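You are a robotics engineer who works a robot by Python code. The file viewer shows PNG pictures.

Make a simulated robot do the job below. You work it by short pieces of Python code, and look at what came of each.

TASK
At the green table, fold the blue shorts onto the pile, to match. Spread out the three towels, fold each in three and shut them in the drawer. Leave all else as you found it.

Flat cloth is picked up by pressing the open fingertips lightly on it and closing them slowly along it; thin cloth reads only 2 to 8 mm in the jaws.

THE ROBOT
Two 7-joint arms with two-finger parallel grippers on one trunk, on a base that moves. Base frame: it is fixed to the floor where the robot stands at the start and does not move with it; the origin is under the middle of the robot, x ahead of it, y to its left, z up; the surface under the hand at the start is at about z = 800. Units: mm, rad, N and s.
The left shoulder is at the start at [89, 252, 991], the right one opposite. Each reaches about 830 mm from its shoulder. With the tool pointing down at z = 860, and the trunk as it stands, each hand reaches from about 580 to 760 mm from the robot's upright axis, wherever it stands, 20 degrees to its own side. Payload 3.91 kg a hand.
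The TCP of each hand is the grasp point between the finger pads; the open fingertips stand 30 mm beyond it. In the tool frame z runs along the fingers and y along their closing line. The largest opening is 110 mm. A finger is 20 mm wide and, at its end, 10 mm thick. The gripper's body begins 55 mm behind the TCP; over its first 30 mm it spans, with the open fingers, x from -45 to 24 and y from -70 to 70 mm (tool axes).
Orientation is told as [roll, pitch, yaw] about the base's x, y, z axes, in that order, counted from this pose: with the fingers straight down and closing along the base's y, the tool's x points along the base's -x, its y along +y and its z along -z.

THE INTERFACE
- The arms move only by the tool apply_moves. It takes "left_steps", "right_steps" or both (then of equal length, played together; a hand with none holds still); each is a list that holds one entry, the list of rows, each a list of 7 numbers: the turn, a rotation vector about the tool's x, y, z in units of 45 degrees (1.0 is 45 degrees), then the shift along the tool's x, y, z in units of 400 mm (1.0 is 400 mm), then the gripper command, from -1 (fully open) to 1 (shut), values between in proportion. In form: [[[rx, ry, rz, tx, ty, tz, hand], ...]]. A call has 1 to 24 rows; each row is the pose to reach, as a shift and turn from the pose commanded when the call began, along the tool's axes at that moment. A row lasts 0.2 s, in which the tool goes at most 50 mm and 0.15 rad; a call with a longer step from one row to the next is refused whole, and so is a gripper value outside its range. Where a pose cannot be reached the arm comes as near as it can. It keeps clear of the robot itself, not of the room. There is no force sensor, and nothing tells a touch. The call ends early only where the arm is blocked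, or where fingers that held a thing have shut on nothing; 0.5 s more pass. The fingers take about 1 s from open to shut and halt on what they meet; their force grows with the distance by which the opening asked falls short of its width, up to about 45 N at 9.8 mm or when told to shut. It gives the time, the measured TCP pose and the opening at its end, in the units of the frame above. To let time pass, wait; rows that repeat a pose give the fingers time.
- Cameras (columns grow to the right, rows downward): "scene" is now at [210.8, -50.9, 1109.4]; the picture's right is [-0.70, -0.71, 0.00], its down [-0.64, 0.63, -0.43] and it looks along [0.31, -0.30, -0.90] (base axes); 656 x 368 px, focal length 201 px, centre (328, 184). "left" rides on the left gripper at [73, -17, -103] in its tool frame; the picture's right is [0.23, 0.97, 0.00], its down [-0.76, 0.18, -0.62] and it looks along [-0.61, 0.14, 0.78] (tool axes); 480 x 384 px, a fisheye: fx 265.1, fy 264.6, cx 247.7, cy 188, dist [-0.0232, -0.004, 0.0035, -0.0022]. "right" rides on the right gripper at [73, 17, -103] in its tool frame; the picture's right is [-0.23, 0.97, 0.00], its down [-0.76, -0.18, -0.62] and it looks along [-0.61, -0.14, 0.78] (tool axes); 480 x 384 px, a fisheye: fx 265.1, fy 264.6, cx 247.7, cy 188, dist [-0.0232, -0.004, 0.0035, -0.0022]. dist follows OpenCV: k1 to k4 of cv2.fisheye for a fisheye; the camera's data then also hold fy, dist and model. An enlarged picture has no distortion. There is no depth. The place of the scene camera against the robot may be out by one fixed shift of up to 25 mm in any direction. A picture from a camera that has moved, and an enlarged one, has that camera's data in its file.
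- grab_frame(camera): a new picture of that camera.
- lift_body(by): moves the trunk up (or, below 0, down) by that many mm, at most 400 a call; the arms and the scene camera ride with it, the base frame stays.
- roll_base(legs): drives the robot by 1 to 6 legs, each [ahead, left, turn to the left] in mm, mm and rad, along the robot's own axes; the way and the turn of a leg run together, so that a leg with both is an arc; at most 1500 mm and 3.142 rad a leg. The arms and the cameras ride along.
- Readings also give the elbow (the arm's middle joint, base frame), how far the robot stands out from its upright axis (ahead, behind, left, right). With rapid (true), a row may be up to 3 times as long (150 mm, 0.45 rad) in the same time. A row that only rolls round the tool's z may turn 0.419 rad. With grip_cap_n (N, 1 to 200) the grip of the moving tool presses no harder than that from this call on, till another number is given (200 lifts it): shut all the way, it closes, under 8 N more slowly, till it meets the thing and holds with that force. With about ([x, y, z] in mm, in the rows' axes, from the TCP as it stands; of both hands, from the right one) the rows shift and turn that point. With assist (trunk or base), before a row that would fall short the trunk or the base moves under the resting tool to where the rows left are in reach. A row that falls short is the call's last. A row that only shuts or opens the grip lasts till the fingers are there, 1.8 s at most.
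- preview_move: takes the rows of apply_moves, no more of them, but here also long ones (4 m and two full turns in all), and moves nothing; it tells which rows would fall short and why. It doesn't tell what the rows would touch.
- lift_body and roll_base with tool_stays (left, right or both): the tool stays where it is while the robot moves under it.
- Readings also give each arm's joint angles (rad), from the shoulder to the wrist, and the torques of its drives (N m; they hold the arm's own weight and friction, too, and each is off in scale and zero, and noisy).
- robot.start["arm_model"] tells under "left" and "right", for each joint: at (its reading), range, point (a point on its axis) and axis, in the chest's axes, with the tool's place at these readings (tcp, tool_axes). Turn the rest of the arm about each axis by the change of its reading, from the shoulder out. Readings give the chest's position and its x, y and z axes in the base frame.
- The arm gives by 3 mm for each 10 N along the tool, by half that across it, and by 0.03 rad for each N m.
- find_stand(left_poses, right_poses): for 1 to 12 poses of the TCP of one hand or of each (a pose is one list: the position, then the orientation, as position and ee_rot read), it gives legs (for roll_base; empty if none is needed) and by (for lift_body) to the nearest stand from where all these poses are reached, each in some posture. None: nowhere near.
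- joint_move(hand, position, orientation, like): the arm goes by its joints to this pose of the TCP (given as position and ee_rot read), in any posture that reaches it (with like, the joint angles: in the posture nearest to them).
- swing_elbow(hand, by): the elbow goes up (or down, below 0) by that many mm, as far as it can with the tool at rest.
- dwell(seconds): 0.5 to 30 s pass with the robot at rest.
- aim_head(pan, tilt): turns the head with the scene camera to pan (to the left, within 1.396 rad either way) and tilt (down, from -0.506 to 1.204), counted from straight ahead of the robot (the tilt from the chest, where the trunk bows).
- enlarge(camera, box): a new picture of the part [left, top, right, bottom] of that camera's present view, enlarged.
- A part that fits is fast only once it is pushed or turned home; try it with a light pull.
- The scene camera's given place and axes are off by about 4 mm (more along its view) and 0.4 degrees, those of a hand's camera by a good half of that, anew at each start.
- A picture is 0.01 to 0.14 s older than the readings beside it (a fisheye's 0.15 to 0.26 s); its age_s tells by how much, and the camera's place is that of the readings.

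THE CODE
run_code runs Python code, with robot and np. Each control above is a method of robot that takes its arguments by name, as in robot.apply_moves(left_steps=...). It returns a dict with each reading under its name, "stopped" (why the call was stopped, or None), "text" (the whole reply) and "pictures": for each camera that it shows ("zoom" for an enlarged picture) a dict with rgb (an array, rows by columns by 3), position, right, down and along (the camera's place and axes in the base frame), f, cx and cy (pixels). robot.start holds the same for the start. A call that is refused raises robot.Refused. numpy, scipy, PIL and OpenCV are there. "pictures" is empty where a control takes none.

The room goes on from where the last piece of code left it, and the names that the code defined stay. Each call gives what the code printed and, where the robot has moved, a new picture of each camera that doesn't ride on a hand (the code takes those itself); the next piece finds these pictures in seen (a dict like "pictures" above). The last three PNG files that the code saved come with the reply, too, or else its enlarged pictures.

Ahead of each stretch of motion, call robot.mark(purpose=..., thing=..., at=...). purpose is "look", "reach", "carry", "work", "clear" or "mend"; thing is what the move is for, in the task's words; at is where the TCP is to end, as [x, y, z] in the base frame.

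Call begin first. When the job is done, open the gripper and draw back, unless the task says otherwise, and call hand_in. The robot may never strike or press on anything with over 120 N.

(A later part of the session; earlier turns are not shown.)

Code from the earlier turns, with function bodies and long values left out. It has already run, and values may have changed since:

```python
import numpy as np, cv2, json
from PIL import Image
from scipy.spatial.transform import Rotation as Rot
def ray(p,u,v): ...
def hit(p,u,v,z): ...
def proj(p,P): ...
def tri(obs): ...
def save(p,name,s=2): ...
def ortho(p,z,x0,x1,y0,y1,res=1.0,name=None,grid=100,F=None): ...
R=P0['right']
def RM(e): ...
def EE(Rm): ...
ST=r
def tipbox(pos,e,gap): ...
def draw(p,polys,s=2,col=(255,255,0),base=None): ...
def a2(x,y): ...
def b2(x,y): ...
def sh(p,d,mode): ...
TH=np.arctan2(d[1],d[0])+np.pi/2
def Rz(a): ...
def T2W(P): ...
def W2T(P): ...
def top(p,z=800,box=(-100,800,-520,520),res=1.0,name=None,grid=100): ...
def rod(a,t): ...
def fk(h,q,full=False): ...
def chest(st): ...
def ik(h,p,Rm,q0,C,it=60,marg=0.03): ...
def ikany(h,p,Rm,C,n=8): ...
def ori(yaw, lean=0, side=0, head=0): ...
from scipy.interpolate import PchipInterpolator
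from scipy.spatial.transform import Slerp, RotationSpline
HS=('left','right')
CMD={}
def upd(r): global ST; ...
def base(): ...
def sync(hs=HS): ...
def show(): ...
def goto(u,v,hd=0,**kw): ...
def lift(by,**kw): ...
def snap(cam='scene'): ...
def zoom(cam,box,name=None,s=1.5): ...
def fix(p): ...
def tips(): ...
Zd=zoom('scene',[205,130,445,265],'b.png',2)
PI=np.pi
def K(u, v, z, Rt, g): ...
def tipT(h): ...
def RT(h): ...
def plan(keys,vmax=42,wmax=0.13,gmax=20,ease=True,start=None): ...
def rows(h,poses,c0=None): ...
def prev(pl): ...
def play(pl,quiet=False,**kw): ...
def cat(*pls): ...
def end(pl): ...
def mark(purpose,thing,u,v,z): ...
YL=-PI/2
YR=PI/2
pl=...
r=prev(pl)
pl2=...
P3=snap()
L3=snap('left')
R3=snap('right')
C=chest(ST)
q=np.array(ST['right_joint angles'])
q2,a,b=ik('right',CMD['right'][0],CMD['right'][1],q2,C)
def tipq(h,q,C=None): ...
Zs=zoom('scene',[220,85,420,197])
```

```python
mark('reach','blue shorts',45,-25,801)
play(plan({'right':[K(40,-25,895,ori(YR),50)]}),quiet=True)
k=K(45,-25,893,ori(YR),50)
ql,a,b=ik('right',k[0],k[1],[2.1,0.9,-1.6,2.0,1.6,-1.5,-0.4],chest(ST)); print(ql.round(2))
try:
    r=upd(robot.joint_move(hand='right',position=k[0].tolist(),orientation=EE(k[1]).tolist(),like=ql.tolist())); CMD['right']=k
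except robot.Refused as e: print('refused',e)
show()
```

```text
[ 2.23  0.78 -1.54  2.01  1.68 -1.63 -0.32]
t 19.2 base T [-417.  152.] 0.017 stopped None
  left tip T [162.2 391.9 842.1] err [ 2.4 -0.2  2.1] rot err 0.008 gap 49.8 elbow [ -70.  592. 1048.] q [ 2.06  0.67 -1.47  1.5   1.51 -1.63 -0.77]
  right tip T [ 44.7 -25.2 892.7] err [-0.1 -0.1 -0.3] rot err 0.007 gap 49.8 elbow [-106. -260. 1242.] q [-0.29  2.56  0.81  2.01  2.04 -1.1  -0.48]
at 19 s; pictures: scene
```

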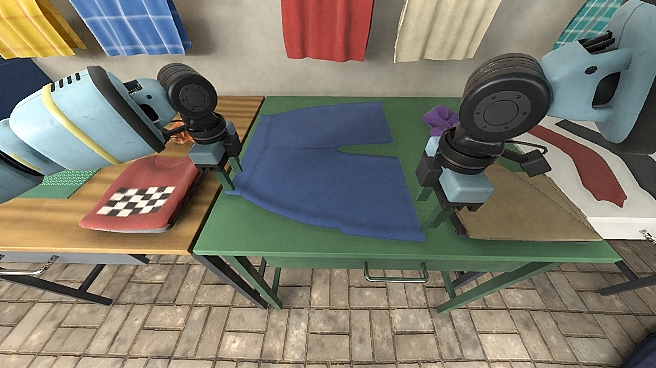

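```python
print(r['text'][:600])
C=chest(ST); q=np.array(ST['right_joint angles'])
def dev(h,qa,qb,C):
    P=np.array([C[0]+C[1]@fk(h,qa+(qb-qa)*s_)[0] for s_ in np.linspace(0,1,21)])
    a,b=P[0],P[-1]; d=b-a; tt=np.clip((P-a)@d/max(d@d,1e-6),0,1)
    return np.linalg.norm(P-a-tt[:,None]*d,axis=1).max(),min(a[2],b[2])-P[:,2].min(),P[:,2].min()
out=[]
for u in(-200,-150,-100,-50,0,45):
  for v in(-25,-100,-170,-240,-320):
    for z in(900,980):
      k=K(u,v,z,ori(YR),50)
      for s0 in([2.2,1.0,-1.6,2.2,1.6,-1.6,-0.4],[1.6,1.3,-1.0,2.3,1.8,-1.6,-0.4],[2.0,1.4,-1.0,2.3,2.0,-1.3,-0.4]):
        qq,a,b=ik('right',k[0],k[1],s0,C)
        if a<1 and b<0.01 and qq[1]<1.57 and qq[0]>1.0:
            d=dev('right',q,qq,C); out.append((np.linalg.norm([u-45,v+25,z-893]),u,v,z,np.round(d),qq.round(2)))
out.sort(key=lambda o:o[0])
for o in [o for o in out if o[4][0]<200 and o[4][1]<45][:25]: print(o)
print([ (o[1:]) for o in out[:3]])
```

```text
time: 19.2
left_position: [625.0, 90.2, 872.1]
left_ee_rot: [-0.005, 0.005, -1.932]
left_finger_gap: 49.8
left_joint angles: [2.056, 0.667, -1.468, 1.496, 1.508, -1.63, -0.768]
left_joint torques: [20.25, 1.63, 7.26, 0.52, -0.03, -0.12, 0.17]
left_elbow: [477.0, 359.0, 1048.2]
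right_position: [369.4, -259.5, 922.7]
right_ee_rot: [0.005, 0.003, 1.21]
right_finger_gap: 49.8
right_joint angles: [-0.286, 2.56, 0.812, 2.007, 2.039, -1.096, -0.475]
right_joint torques: [14.44, 1.61, 6.94, -3.58, -0.03, -0.1, -0.02]
right_elbow: [146.1, -427.1, 1241.9]
trunk travel left (down, up): [-329.0, 186.0]
ro
(np.float64(87.74394566008529), 0, -100, 900, array([193.,  17., 906.]), array([ 1.8 ,  0.98, -1.  ,  2.2 ,  1.6 , -1.92, -0.38]))
(np.float64(87.74394566008529), 0, -100, 900, array([196.,  16., 907.]), array([ 1.99,  1.03, -1.22,  2.2 ,  1.65, -1.8 , -0.38]))
(np.float64(121.23943252918994), -50, -100, 900, array([184.,   8., 914.]), array([ 2.28,  1.13, -1.53,  2.38,  1.74, -1.65, -0.3 ]))
(np.float64(121.23943252918994), -50, -100, 900, array([170.,   9., 913.]), array([ 1.8 ,  1.06, -0.98,  2.38,  1.67, -1.89, -0.26]))
(np.float64(121.23943252918994), -50, -100, 900, array([176.,   8., 914.]), array([ 1.99,  1.1 , -1.2 ,  2.38,  1.7 , -1.78, -0.27]))
(np.float64(123.36531116971253), 0, -100, 980, array([194.,   0., 923.]), array([ 2.41,  1.02, -1.45,  2.12,  1.89, -1.79, -0.4 ]))
(np.float64(145.16886718577092), 45, -170, 900, array([180.,  19., 904.]), array([ 2.26,  1.15, -1.56,  2.01,  1.68, -1.67, -0.69]))
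(np.float64(145.16886718577092), 45, -170, 900, array([175.,  14., 909.]), array([ 2.  ,  1.13, -1.25,  2.01,  1.61, -1.78, -0.68]))
(np.float64(145.16886718577092), 45, -170, 900, array([174.,  13., 909.]), array([ 1.97,  1.12, -1.2 ,  2.01,  1.6 , -1.8 , -0.68]))
(np.float64(149.06039044628858), -50, -100, 980, array([172.,   0., 923.]), array([ 2.43,  1.09, -1.42,  2.29,  1.96, -1.78, -0.3 ]))
(np.float64(151.98355174162762), 0, -170, 900, array([158.,  10., 912.]), array([ 2.27,  1.24, -1.55,  2.18,  1.7 , -1.67, -0.62]))
(np.float64(151.98355174162762), 0, -170, 900, array([142.,   4., 918.]), array([ 1.76,  1.18, -0.96,  2.18,  1.61, -1.87, -0.6 ]))
(np.float64(151.98355174162762), 0, -170, 900, array([148.,   6., 917.]), array([ 1.95,  1.22, -1.18,  2.18,  1.65, -1.79, -0.6 ]))
(np.float64(169.09760495051373), 45, -170, 980, array([174.,   0., 923.]), array([ 2.4 ,  1.1 , -1.49,  1.93,  1.81, -1.83, -0.69]))
(np.float64(173.49063375294932), -50, -170, 900, array([142.,   3., 920.]), array([ 2.28,  1.35, -1.54,  2.35,  1.73, -1.68, -0.55]))
(np.float64(173.49063375294932), -50, -170, 900, array([120.,   0., 923.]), array([ 1.75,  1.3 , -0.94,  2.35,  1.68, -1.82, -0.53]))
(np.float64(173.49063375294932), -50, -170, 900, array([128.,   0., 923.]), array([ 1.94,  1.33, -1.16,  2.35,  1.7 , -1.76, -0.53]))
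(np.float64(174.98285630312475), 0, -170, 980, array([148.,   0., 923.]), array([ 2.42,  1.19, -1.46,  2.1 ,  1.86, -1.84, -0.61]))
(np.float64(184.98378307300345), -100, -100, 980, array([163.,   0., 923.]), array([ 2.48,  1.15, -1.39,  2.45,  2.05, -1.77, -0.19]))
(np.float64(184.98378307300345), -100, -100, 980, array([153.,   0., 923.]), array([ 2.21,  1.11, -1.09,  2.45,  2.03, -1.88, -0.13]))
(np.float64(184.98378307300345), -100, -100, 980, array([160.,   0., 923.]), array([ 2.41,  1.14, -1.31,  2.45,  2.05, -1.8 , -0.18]))
(np.float64(193.95618061820045), -50, -170, 980, array([124.,   0., 923.]), array([ 2.44,  1.29, -1.43,  2.26,  1.93, -1.85, -0.53]))
(np.float64(215.11392330576837), 45, -240, 900, array([148.,  13., 910.]), array([ 2.26,  1.28, -1.56,  1.94,  1.66, -1.69, -0.9 ]))
(np.float64(215.11392330576837), 45, -240, 900, array([132.,   2., 921.]), array([ 1.76,  1.23, -0.95,  1.94,  1.55, -1.86, -0.89]))
(np.float64(215.11392330576837), 45, -240, 900, array([138.,   5., 918.]), array([ 1.93,  1.26, -1.17,  1.94,  1.59, -1.79, -0.89]))
[(45, -25, 900, array([281.,  32., 890.]), array([ 2.25,  0.78, -1.55,  2.01,  1.7 , -1.63, -0.32])), (45, -25, 900, array([282.,  36., 886.]), array([ 2.01,  0.75, -1.26,  2.01,  1.59, -1.82, -0.31])), (45, -25, 900, array([282.,  36., 887.]), array([ 2.04,  0.75, -1.29,  2.01,  1.6 , -1.8 , -0.31]))]
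at 19 s; pictures: none, as the robot has not moved
```

```python
mark('mend','blue shorts',0,-150,905)
k=K(0,-150,905,ori(YR),50)
ql,a,b=ik('right',k[0],k[1],[2.0,1.2,-1.2,2.18,1.65,-1.78,-0.55],chest(ST)); print(ql.round(2),dev('right',q,ql,C))
try:
    r=upd(robot.joint_move(hand='right',position=k[0].tolist(),orientation=EE(k[1]).tolist(),like=ql.tolist())); CMD['right']=k
except robot.Refused as e: print('refused',e)
show()
```

```text
[ 1.99  1.17 -1.21  2.19  1.66 -1.79 -0.54] (np.float64(159.6023824554584), np.float64(4.895536846201367), np.float64(917.9223725956731))
t 25.4 base T [-417.  152.] 0.017 stopped None
  left tip T [162.2 391.8 842.1] err [ 2.4 -0.3  2.1] rot err 0.01 gap 49.8 elbow [ -70.  592. 1049.] q [ 2.05  0.67 -1.47  1.49  1.51 -1.63 -0.77]
  right tip T [-1.000e-01 -1.495e+02  9.049e+02] err [-0.   0.5 -0.1] rot err 0.006 gap 49.8 elbow [-177. -390. 1049.] q [ 1.94  1.16 -1.15  2.18  1.65 -1.82 -0.53]
at 25 s; pictures: scene
```

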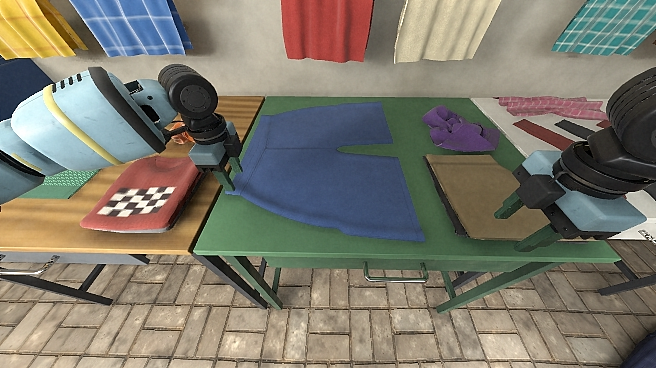

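```python
sync(['left']); CMD['left'][2]=50.
P4=snap(); Zp=zoom('scene',[405,95,515,160]); Zrail=zoom('scene',[270,0,510,135])
Zfl=zoom('scene',[180,235,230,263],'a.png',1.5)
def u2(x,y,s=2): return ((x+.5)/s-.5,(y+.5)/s-.5)
print('hem corner',W2T(tri([(R3,*u2(1478-960,166)),(Zd,*u2(1203,608)),(R,*u2(748,245))])[0]))
print('inner hem',W2T(tri([(R3,*u2(984-960,340)),(Zd,*u2(1058,148))])[0]))
print('seam junction',W2T(tri([(L3,*u2(842,375)),(Zd,*u2(337,100))])[0]))
print('waist seam',W2T(tri([(L3,*u2(452,236)),(Zd,*u2(196,357))])[0]))
pl=plan({'left':[K(160,392,835,ori(YL),50),K(160,392,808,ori(YL),50)],'right':[K(42,-35,850,ori(YR),50),K(45,-25,808,ori(YR),50)]})
pl2=plan({'left':[K(160,392,801,ori(YL),50),K(100,392,900,ori(YL,-0.2),0),K(10,392,900,ori(YL,-0.3),0),K(150,392,990,ori(YL,0.1),0),K(330,392,830,ori(YL,0.5),0)],
 'right':[K(45,-25,801,ori(YR),50),K(0,-25,930,ori(YR,-0.2),0),K(-90,-25,960,ori(YR,-0.3),0),K(150,-25,1090,ori(YR,0.1),0),K(440,-25,830,ori(YR,0.8),0)]},start=end(pl))
prev(cat(pl,pl2))
mark('reach','blue shorts',45,-25,801)
play(pl)
for h in HS: print(ST[h+'_joint torques'])
```

```text
hem corner [ 28.47763837 -51.87244639 802.69666943]
inner hem [294.93918439 -51.38954802 807.20825232]
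seam junction [354.20129749 365.09316712 790.35286915]
waist seam [148.6947313  387.08542378 797.3603151 ]
30 rows: every row is in reach
t 27.1 base T [-417.  152.] 0.017 stopped None
  left tip T [159.8 392.3 808.2] err [-0.2  0.1  0.2] rot err 0.006 gap 49.8 elbow [ -73.  594. 1032.] q [ 2.    0.67 -1.48  1.51  1.47 -1.57 -0.76]
  right tip T [ 44.7 -24.7 808. ] err [-0.2  0.4  0. ] rot err 0.006 gap 49.8 elbow [ -84. -303.  995.] q [ 1.83  0.76 -1.33  2.01  1.39 -1.7  -0.33]
[19.47, 2.1, 7.09, 0.98, -0.18, -0.04, 0.13]
[14.41, 1.34, 8.4, 0.77, -0.06, -0.04, -0.06]
at 27 s; pictures: scene, a.png
```

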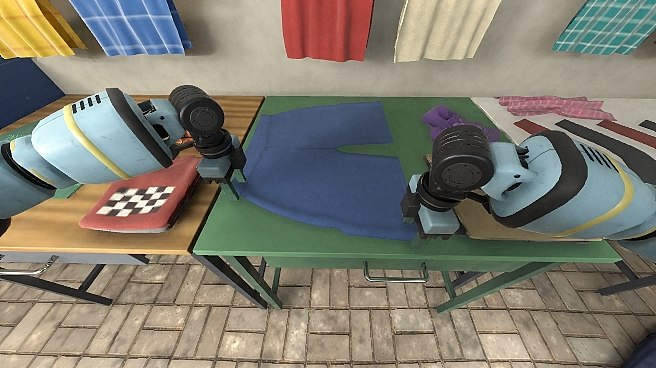

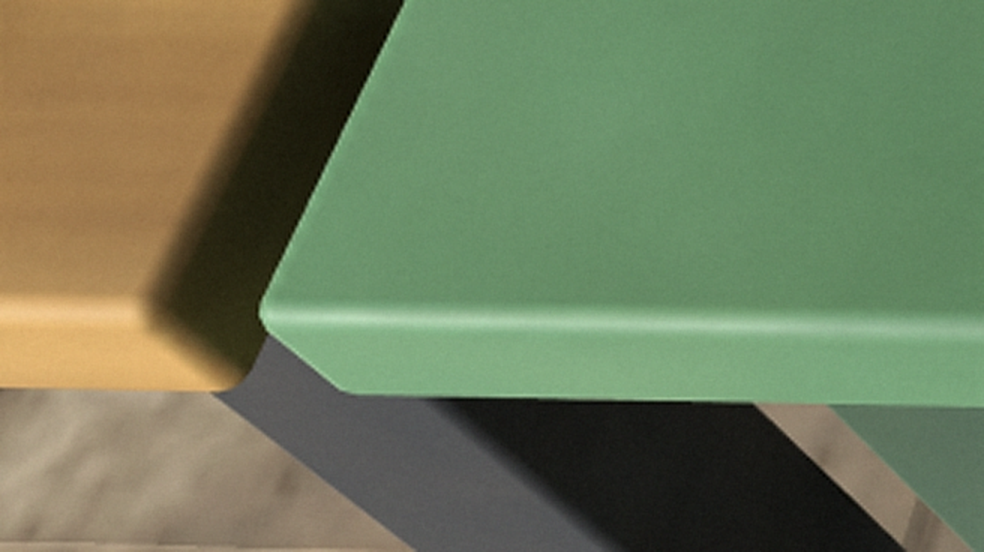

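```python
def zerr(h): return ST[h+'_position'][2]-CMD[h][0][2]
def shift(h,du=0,dv=0,dz=0,g=None):
    return [CMD[h][0]+Rz(TH)@np.array([du,dv,dz],float),CMD[h][1].copy(),CMD[h][2] if g is None else float(g)]
def touch(hs,step=3,zmin=790,thr=0.9):
    done={h:False for h in hs}; e0={h:zerr(h) for h in hs}
    while not all(done.values()):
        play({h:[shift(h,dz=0 if done[h] else -step)] for h in hs},quiet=True)
        for h in hs:
            print(h,round(tipT(h)[2],1),round(zerr(h),1),ST[h+'_joint torques'][:4],end=' | ')
            if zerr(h)-e0[h]>thr or tipT(h)[2]-step<zmin: done[h]=True
        print()
touch(HS,step=3.5,zmin=793)
def hands(name='h.png'):
    global LL,RR
    LL=snap('left');RR=snap('right'); Image.fromarray(np.hstack([draw(LL,[]),draw(RR,[])])).save(name)
hands()
```

```text
left 804.5 0.3 [20.14, 1.7, 7.21, 0.46] | right 804.5 0.4 [14.38, 1.03, 8.47, 0.93] | 
left 801.0 -0.1 [19.88, 1.64, 7.52, 0.31] | right 801.0 0.5 [13.82, 1.15, 7.75, 1.28] | 
left 797.5 1.1 [19.35, 1.42, 7.11, 0.44] | right 797.5 3.5 [11.46, 1.15, 6.03, 0.78] | 
left 794.0 3.3 [16.98, 2.28, 5.61, 1.14] | right 797.5 3.3 [11.32, 1.14, 6.09, 0.38] |
at 29 s; pictures: scene, h.png
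```

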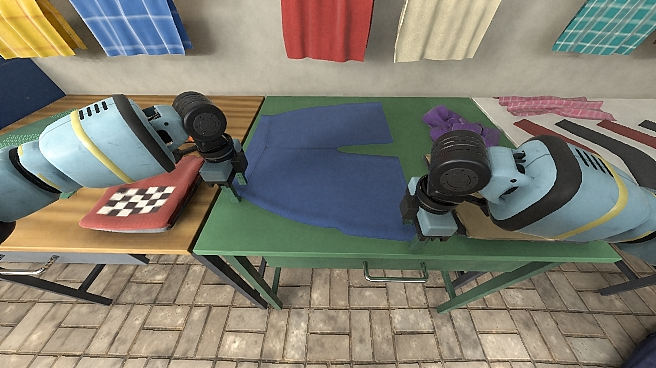

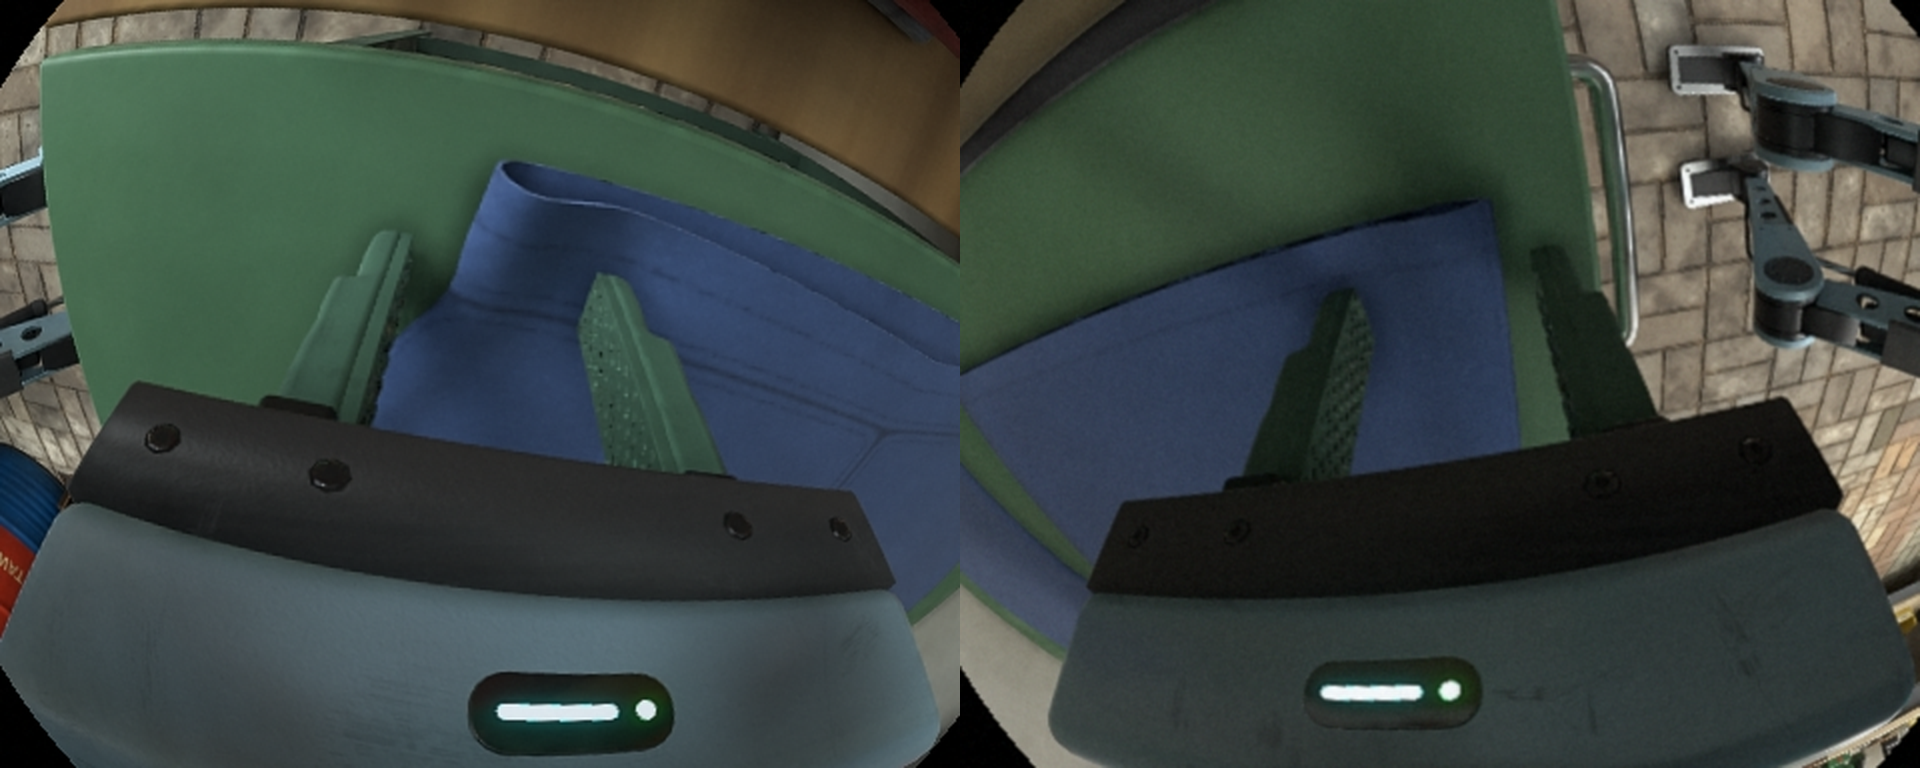

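```python
def close(hs,step=9,dz=0,**kw):
    g0=max(CMD[h][2] for h in hs); n=int(np.ceil(g0/step))
    pl={h:[shift(h,dz=dz*min(1,i/n),g=CMD[h][2]*max(0,1-i/n)) for i in range(1,n+2)] for h in hs}
    return play(pl,**kw)
close(HS,dz=1)
hands()
```

```text
t 31.8 base T [-417.  152.] 0.017 stopped None
  left tip T [159.7 391.3 798.6] err [-0.4 -0.6  3.6] rot err 0.006 gap 4.8 elbow [ -74.  594. 1026.] q [ 1.98  0.67 -1.48  1.5   1.46 -1.55 -0.77]
  right tip T [ 44.7 -24.6 801.2] err [-0.4  0.4  2.7] rot err 0.007 gap 3.5 elbow [ -86. -304.  992.] q [ 1.82  0.76 -1.33  2.01  1.37 -1.68 -0.35]
at 32 s; pictures: scene, h.png
```

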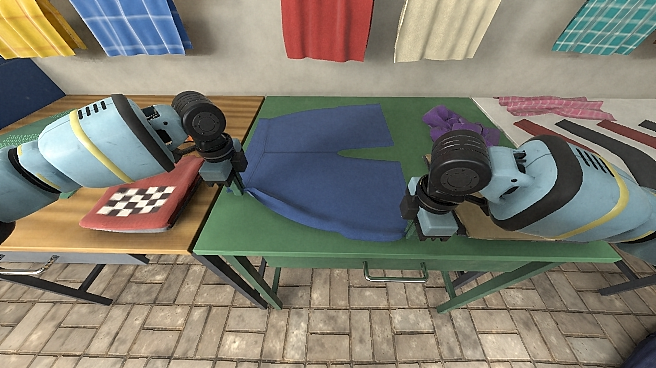

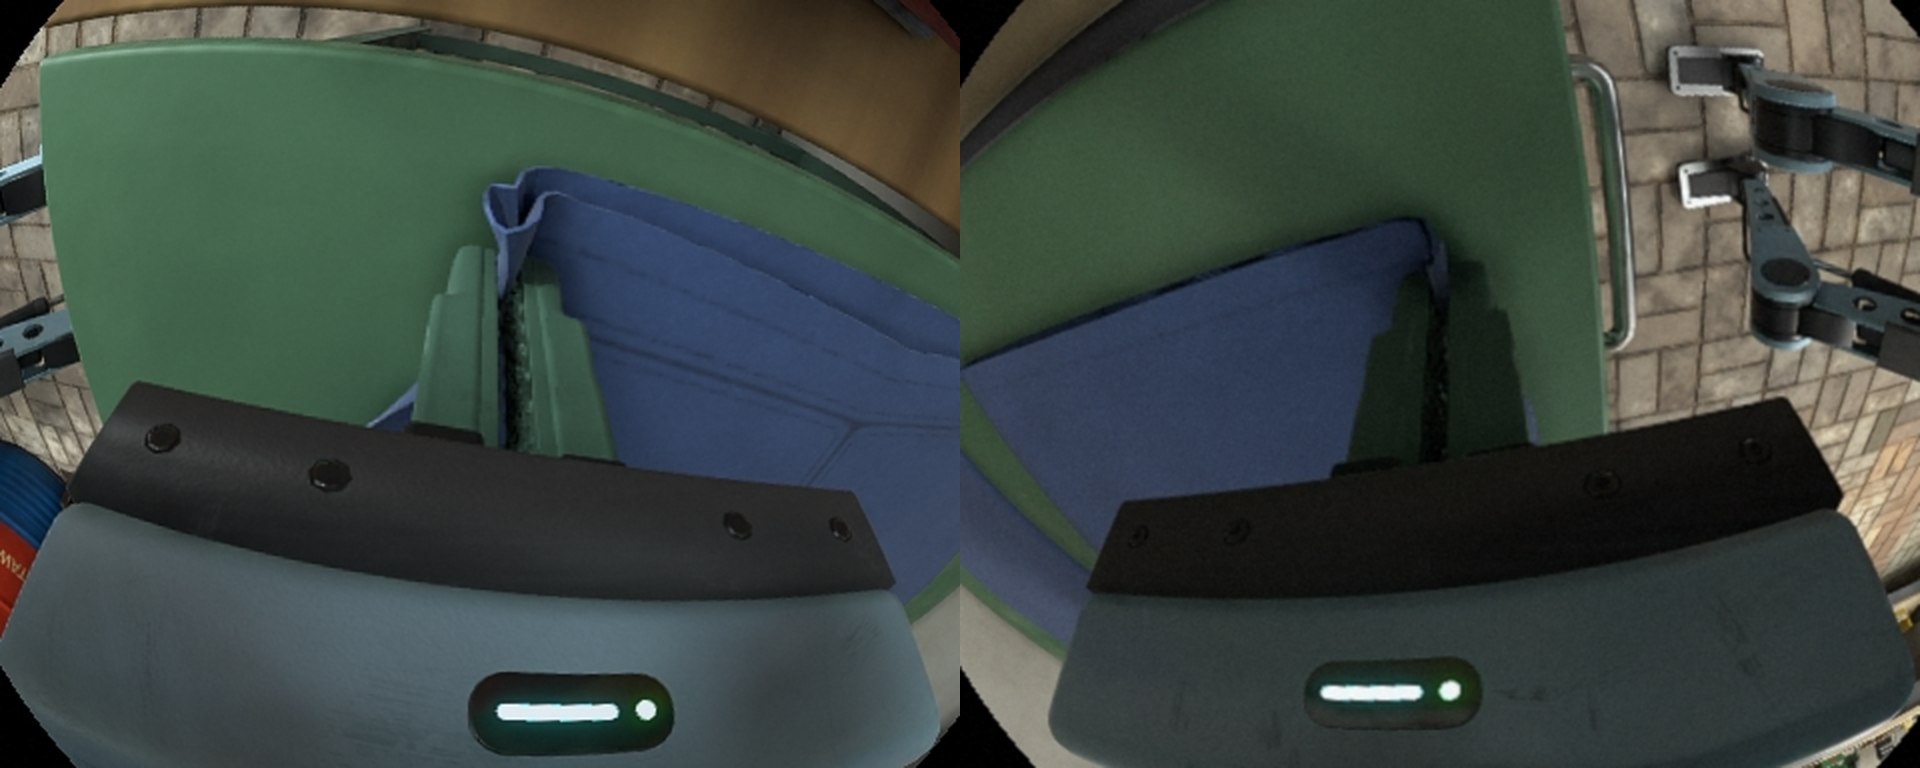

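```python
mark('work','blue shorts',-90,-25,950)
pl=plan({'left':[K(140,392,830,ori(YL,-0.1),0),K(70,392,865,ori(YL,-0.25),0),K(-5,392,872,ori(YL,-0.35),0)],
 'right':[K(30,-25,850,ori(YR,-0.1),0),K(-20,-25,930,ori(YR,-0.25),0),K(-88,-25,950,ori(YR,-0.35),0)]},vmax=28)
if prev(pl)['every row is in reach'] is not False: play(pl)
P=snap(); Z=zoom('scene',[200,110,460,256],'z.png',2); hands()
top(P,803,(-120,720,-200,460),1,name='o.png',grid=50);
```

```text
10 rows: every row is in reach
t 34.3 base T [-417.  152.] 0.017 stopped None
  left tip T [ -5.5 392.7 871. ] err [-0.4  0.7 -1. ] rot err 0.002 gap 4.5 elbow [-111.  641. 1048.] q [ 2.04  0.86 -1.42  1.92  1.85 -1.84 -0.47]
  right tip T [-88.5 -25.2 950.1] err [-0.5 -0.2  0.1] rot err 0.003 gap 3.2 elbow [ -88. -317. 1089.] q [ 2.19  0.82 -1.33  2.19  2.13 -1.81 -0.07]
at 35 s; pictures: scene, z.png, h.png, o.png
```

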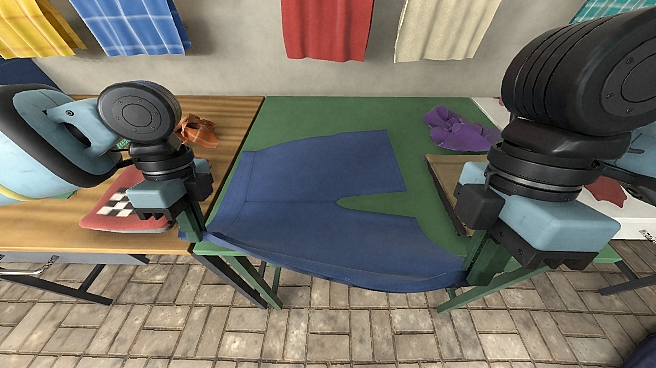

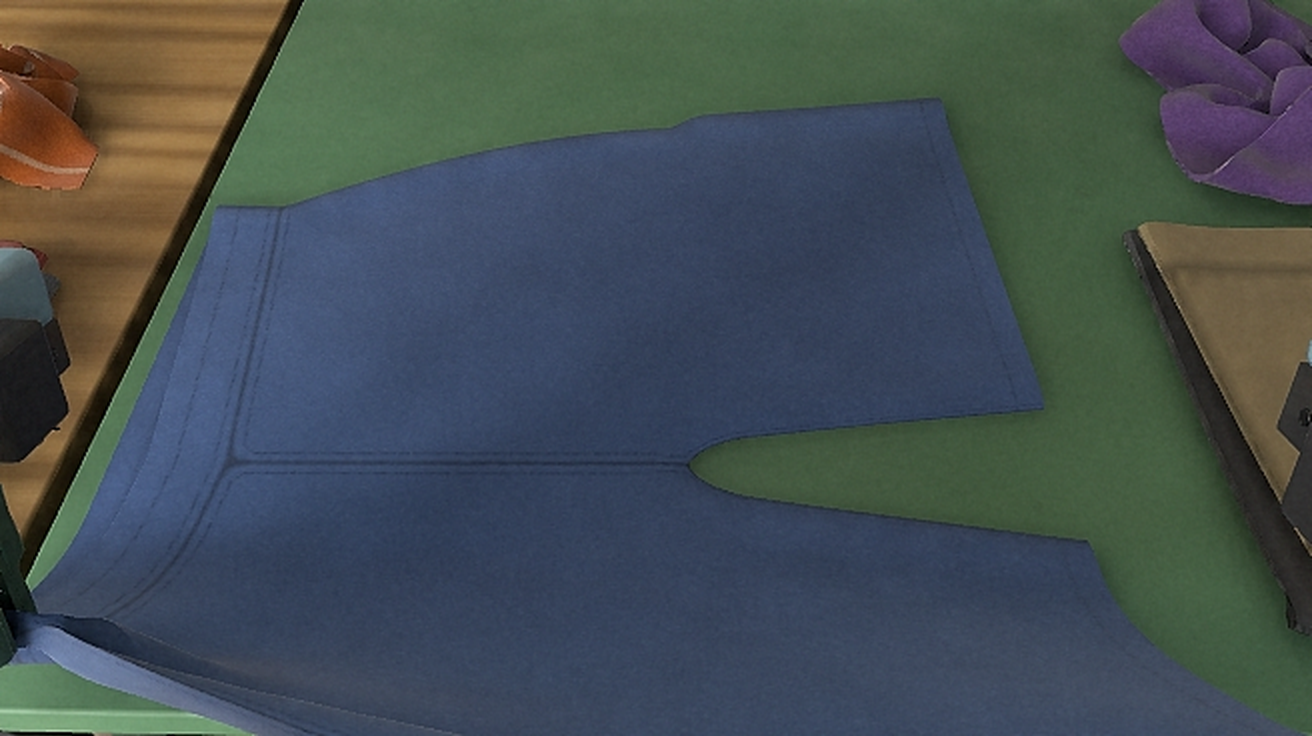

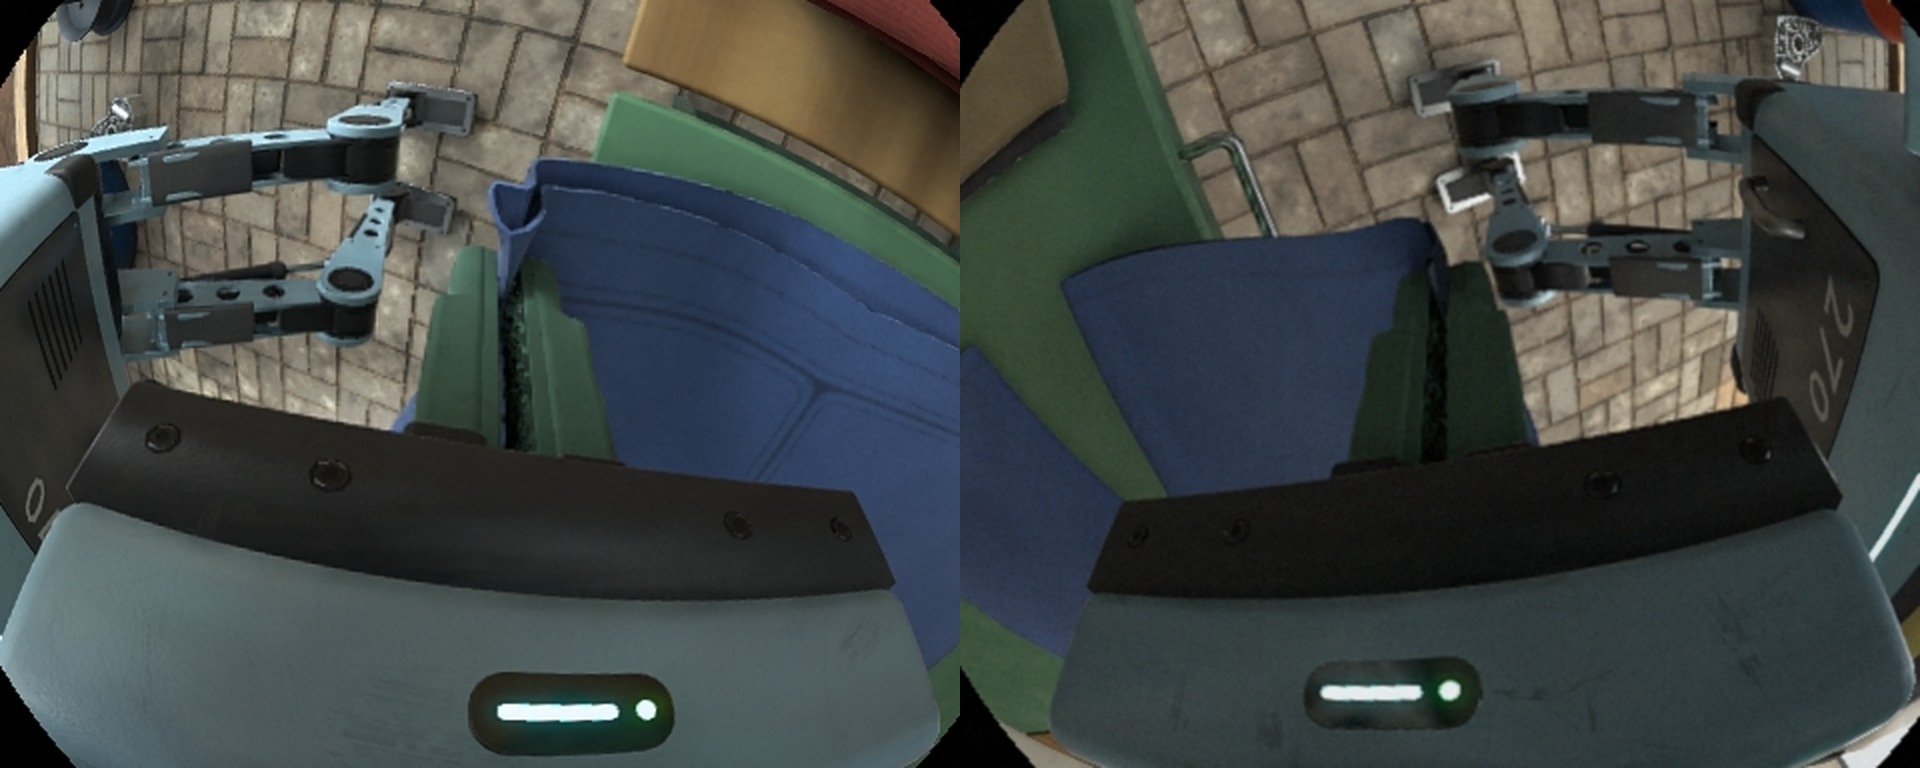

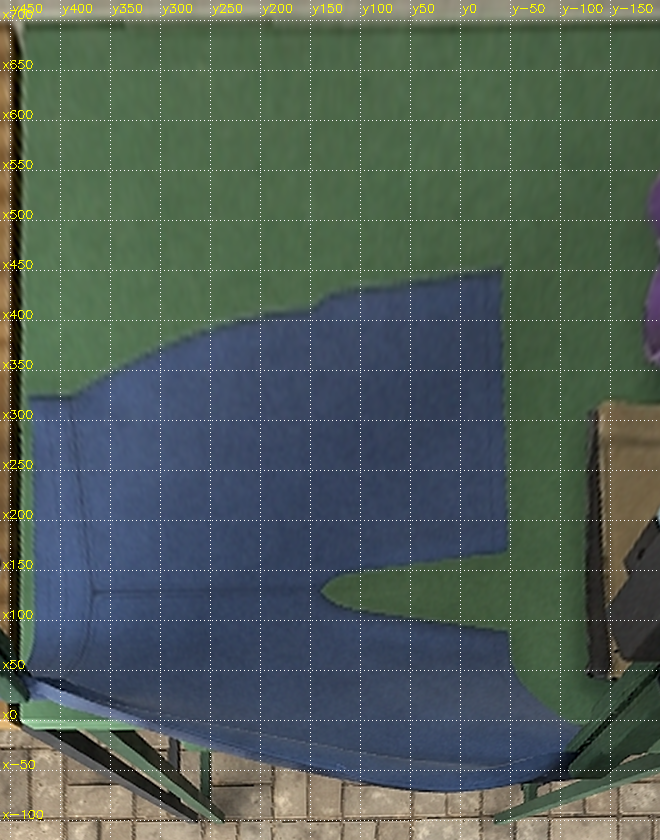

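```python
def W2B(P):
    b=base(); return (np.asarray(P)-np.array([b[0],b[1],0]))@Rz(b[2])
for nm,a,b in[('chest lower left',(80,178),(1742-960,368)),('left knee',(362,150),(1520-960,285)),('right knee',(350,315),(1480-960,125)),('left thigh plate low',(250,170),(1585-960,285)),('left thigh plate top',(152,180),(1675-960,288))]:
    X,e=tri([(LL,*u2(*a)),(RR,*u2(*b))]); print(nm,W2B(X).round(0),e)
def chestat(u,v,hd=0,C=None):
    C=C or chest(ST); b=base(); Rr=Rz(TH+hd-b[2]); return (T2W([u,v,0])+Rr@(C[0]-np.array([b[0],b[1],0])),Rr@C[1])
def feas(h,ks,C,q=None):
    q=np.array(ST[h+'_joint angles']) if q is None else q
    for k in ks:
        q,a,b=ik(h,k[0],k[1],q,C); print('   ',h,W2T(k[0]+30*k[1][:,2]).round(0),round(a,1),round(b,3),q.round(2))
for st in[(-260,152),(-280,200)]:
    C=chestat(*st); print(st)
    feas('left',[K(274,398,815,ori(YL,-0.2),0),K(155,157,800,ori(0),0)],C)
    feas('right',[K(389,-18,815,ori(YR,-0.1),0),K(385,157,800,ori(0),0),K(385,157,800,ori(0,0,0.2),0)],C)
```

```text
chest lower left [-24. 155. 758.] [4.9, 4.9]
left knee [117. 129. 452.] [7.2, 7.2]
right knee [ 121. -114.  449.] [5.9, 5.9]
left thigh plate low [ 52. 111. 560.] [22.6, 22.6]
left thigh plate top [-31. 111. 643.] [20.6, 20.6]
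(-260, 152)
    left [274. 398. 815.] 0.0 0.0 [ 1.98  0.71 -1.45  1.52  1.6  -1.73 -0.75]
    left [155. 157. 800.] 0.0 0.0 [ 1.93  0.27 -1.51  1.89  1.4  -1.64  1.61]
    right [389. -18. 815.] 0.1 0.0 [ 2.04  0.29 -1.47  0.89  1.51 -1.65 -0.97]
    right [385. 157. 800.] 0.2 0.0 [ 2.02 -0.13 -1.47  0.61  1.42 -1.54  0.74]
    right [385. 157. 800.] 0.0 0.0 [ 1.97  0.02 -1.39  0.81  1.48 -1.45  0.76]
(-280, 200)
    left [274. 398. 815.] 0.0 0.0 [ 1.99  0.56 -1.46  1.4   1.6  -1.72 -0.73]
    left [155. 157. 800.] 0.0 0.0 [ 1.96  0.13 -1.52  1.7   1.4  -1.62  1.56]
    right [389. -18. 815.] 0.0 0.0 [ 2.07  0.29 -1.56  0.73  1.58 -1.62 -1.14]
    right [385. 157. 800.] 0.2 0.0 [ 2.05 -0.05 -1.58  0.6   1.53 -1.51  0.65]
    right [385. 157. 800.] 0.2 0.0 [ 2.02  0.09 -1.49  0.77  1.6  -1.41  0.65]
at 35 s; pictures: none, as the robot has not moved
```

```python
mark('work','blue shorts',389,-18,815)
play(plan({'left':[K(38,395,908,ori(YL,-0.2),0)],'right':[K(38,-22,1035,ori(YR,-0.2),0)]},vmax=30),quiet=True)
goto(-237,155)
pl=plan({'left':[K(245,398,885,ori(YL,-0.2),0),K(265,398,850,ori(YL,-0.2),0)],'right':[K(320,-18,965,ori(YR,-0.2),0),K(378,-18,860,ori(YR,-0.2),0)]},vmax=28)
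prev(pl); play(pl)
r=upd(robot.aim_head(pan=0,tilt=1.0))
P=snap(); save(P,'scene.png'); hands()
top(P,806,(-20,600,-200,460),0.8,name='o.png',grid=50);
```

```text
leg [180.   2.] -0.017 took 1.9 None
11 rows: every row is in reach
t 41.0 base T [-241.  153.] 0.003 stopped None
  left tip T [264.6 397.5 850.4] err [-0.5 -0.6  0.4] rot err 0.006 gap 4.5 elbow [  92.  617. 1057.] q [ 2.08  0.77 -1.5   1.67  1.69 -1.73 -0.66]
  right tip T [378.2 -19.3 860.4] err [ 0.1 -1.4  0.4] rot err 0.003 gap 3.2 elbow [ 158. -179. 1088.] q [ 2.2   0.34 -1.7   0.98  1.81 -1.68 -0.93]
at 42 s; pictures: scene, scene.png, h.png, o.png
```

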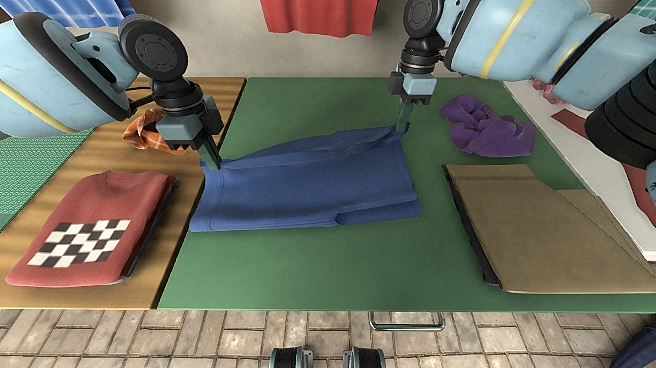

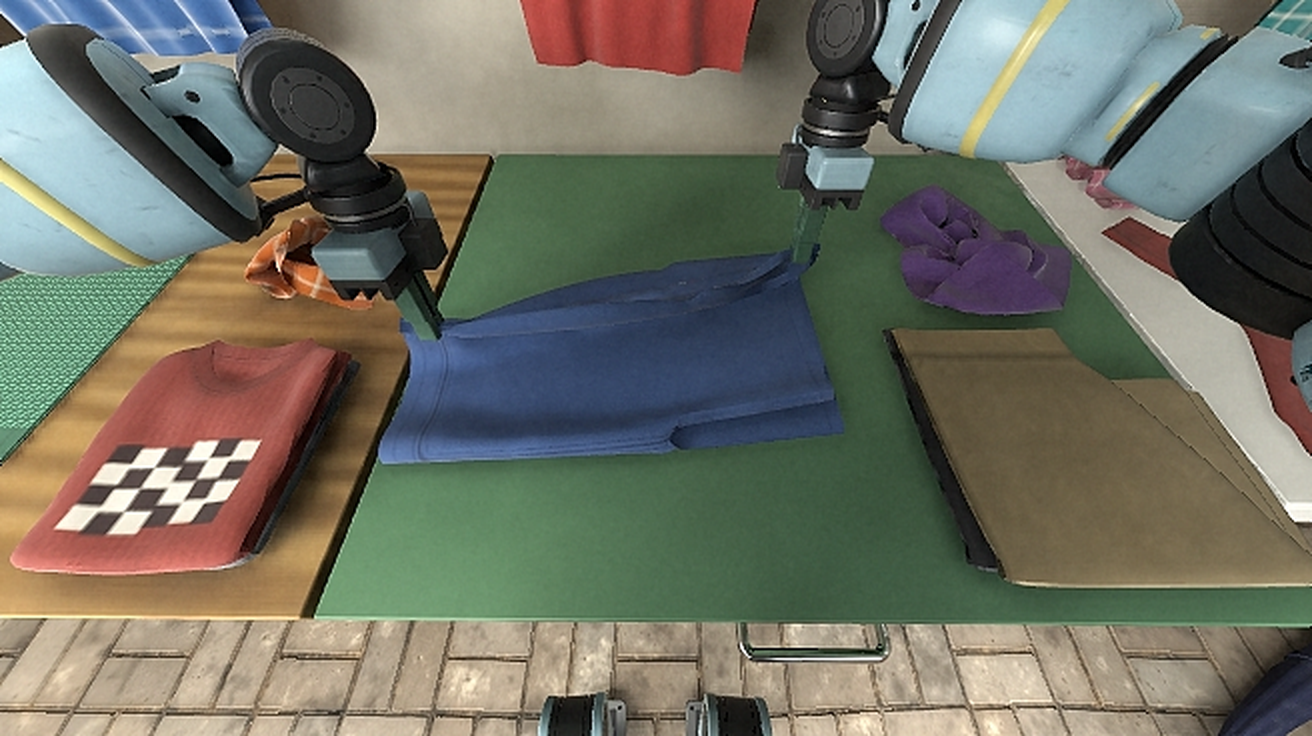

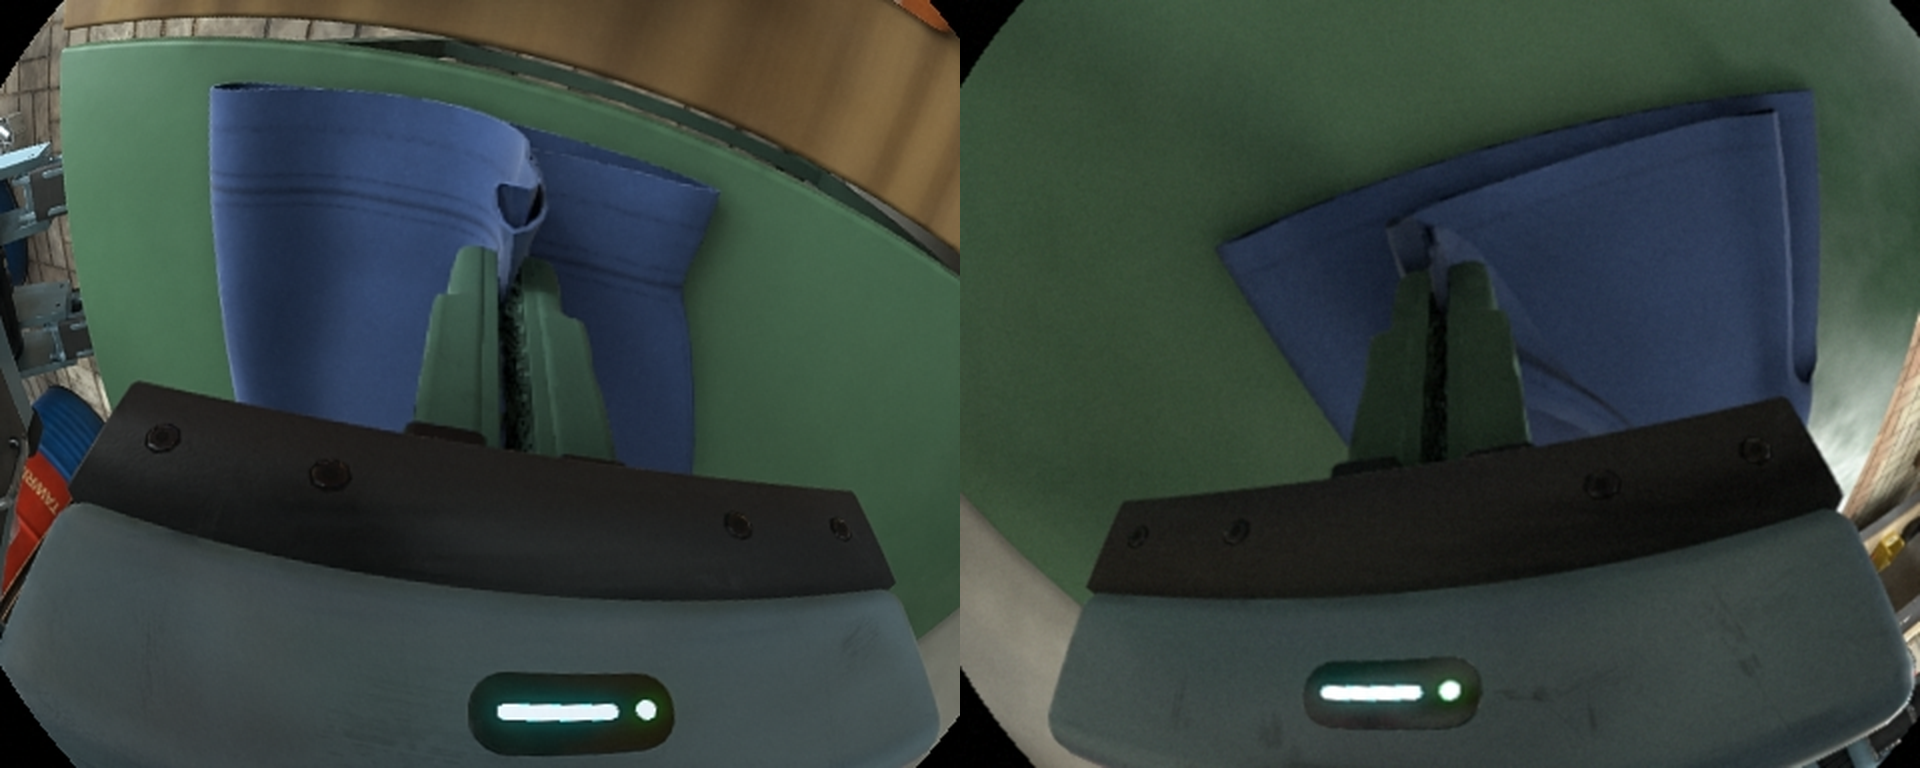

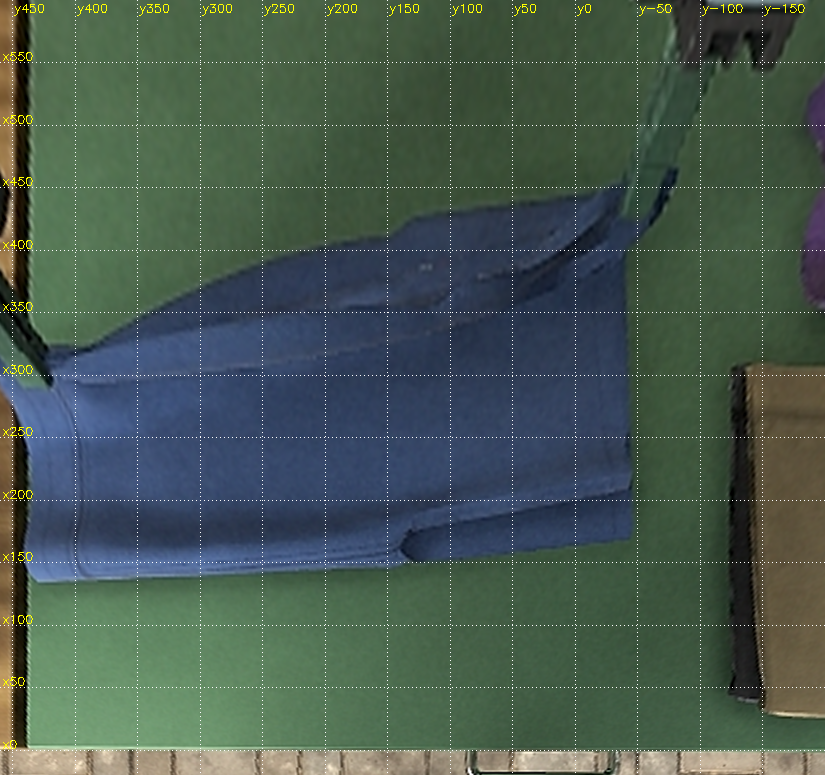

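```python
Z=zoom('scene',[180,110,440,245],'z.png',2)
Z2=zoom('scene',[310,105,430,175],'z2.png',2)
Z3=zoom('right',[190,80,400,230],'z3.png',2)
```

```text
at 42 s; pictures: z.png, z2.png, z3.png
```

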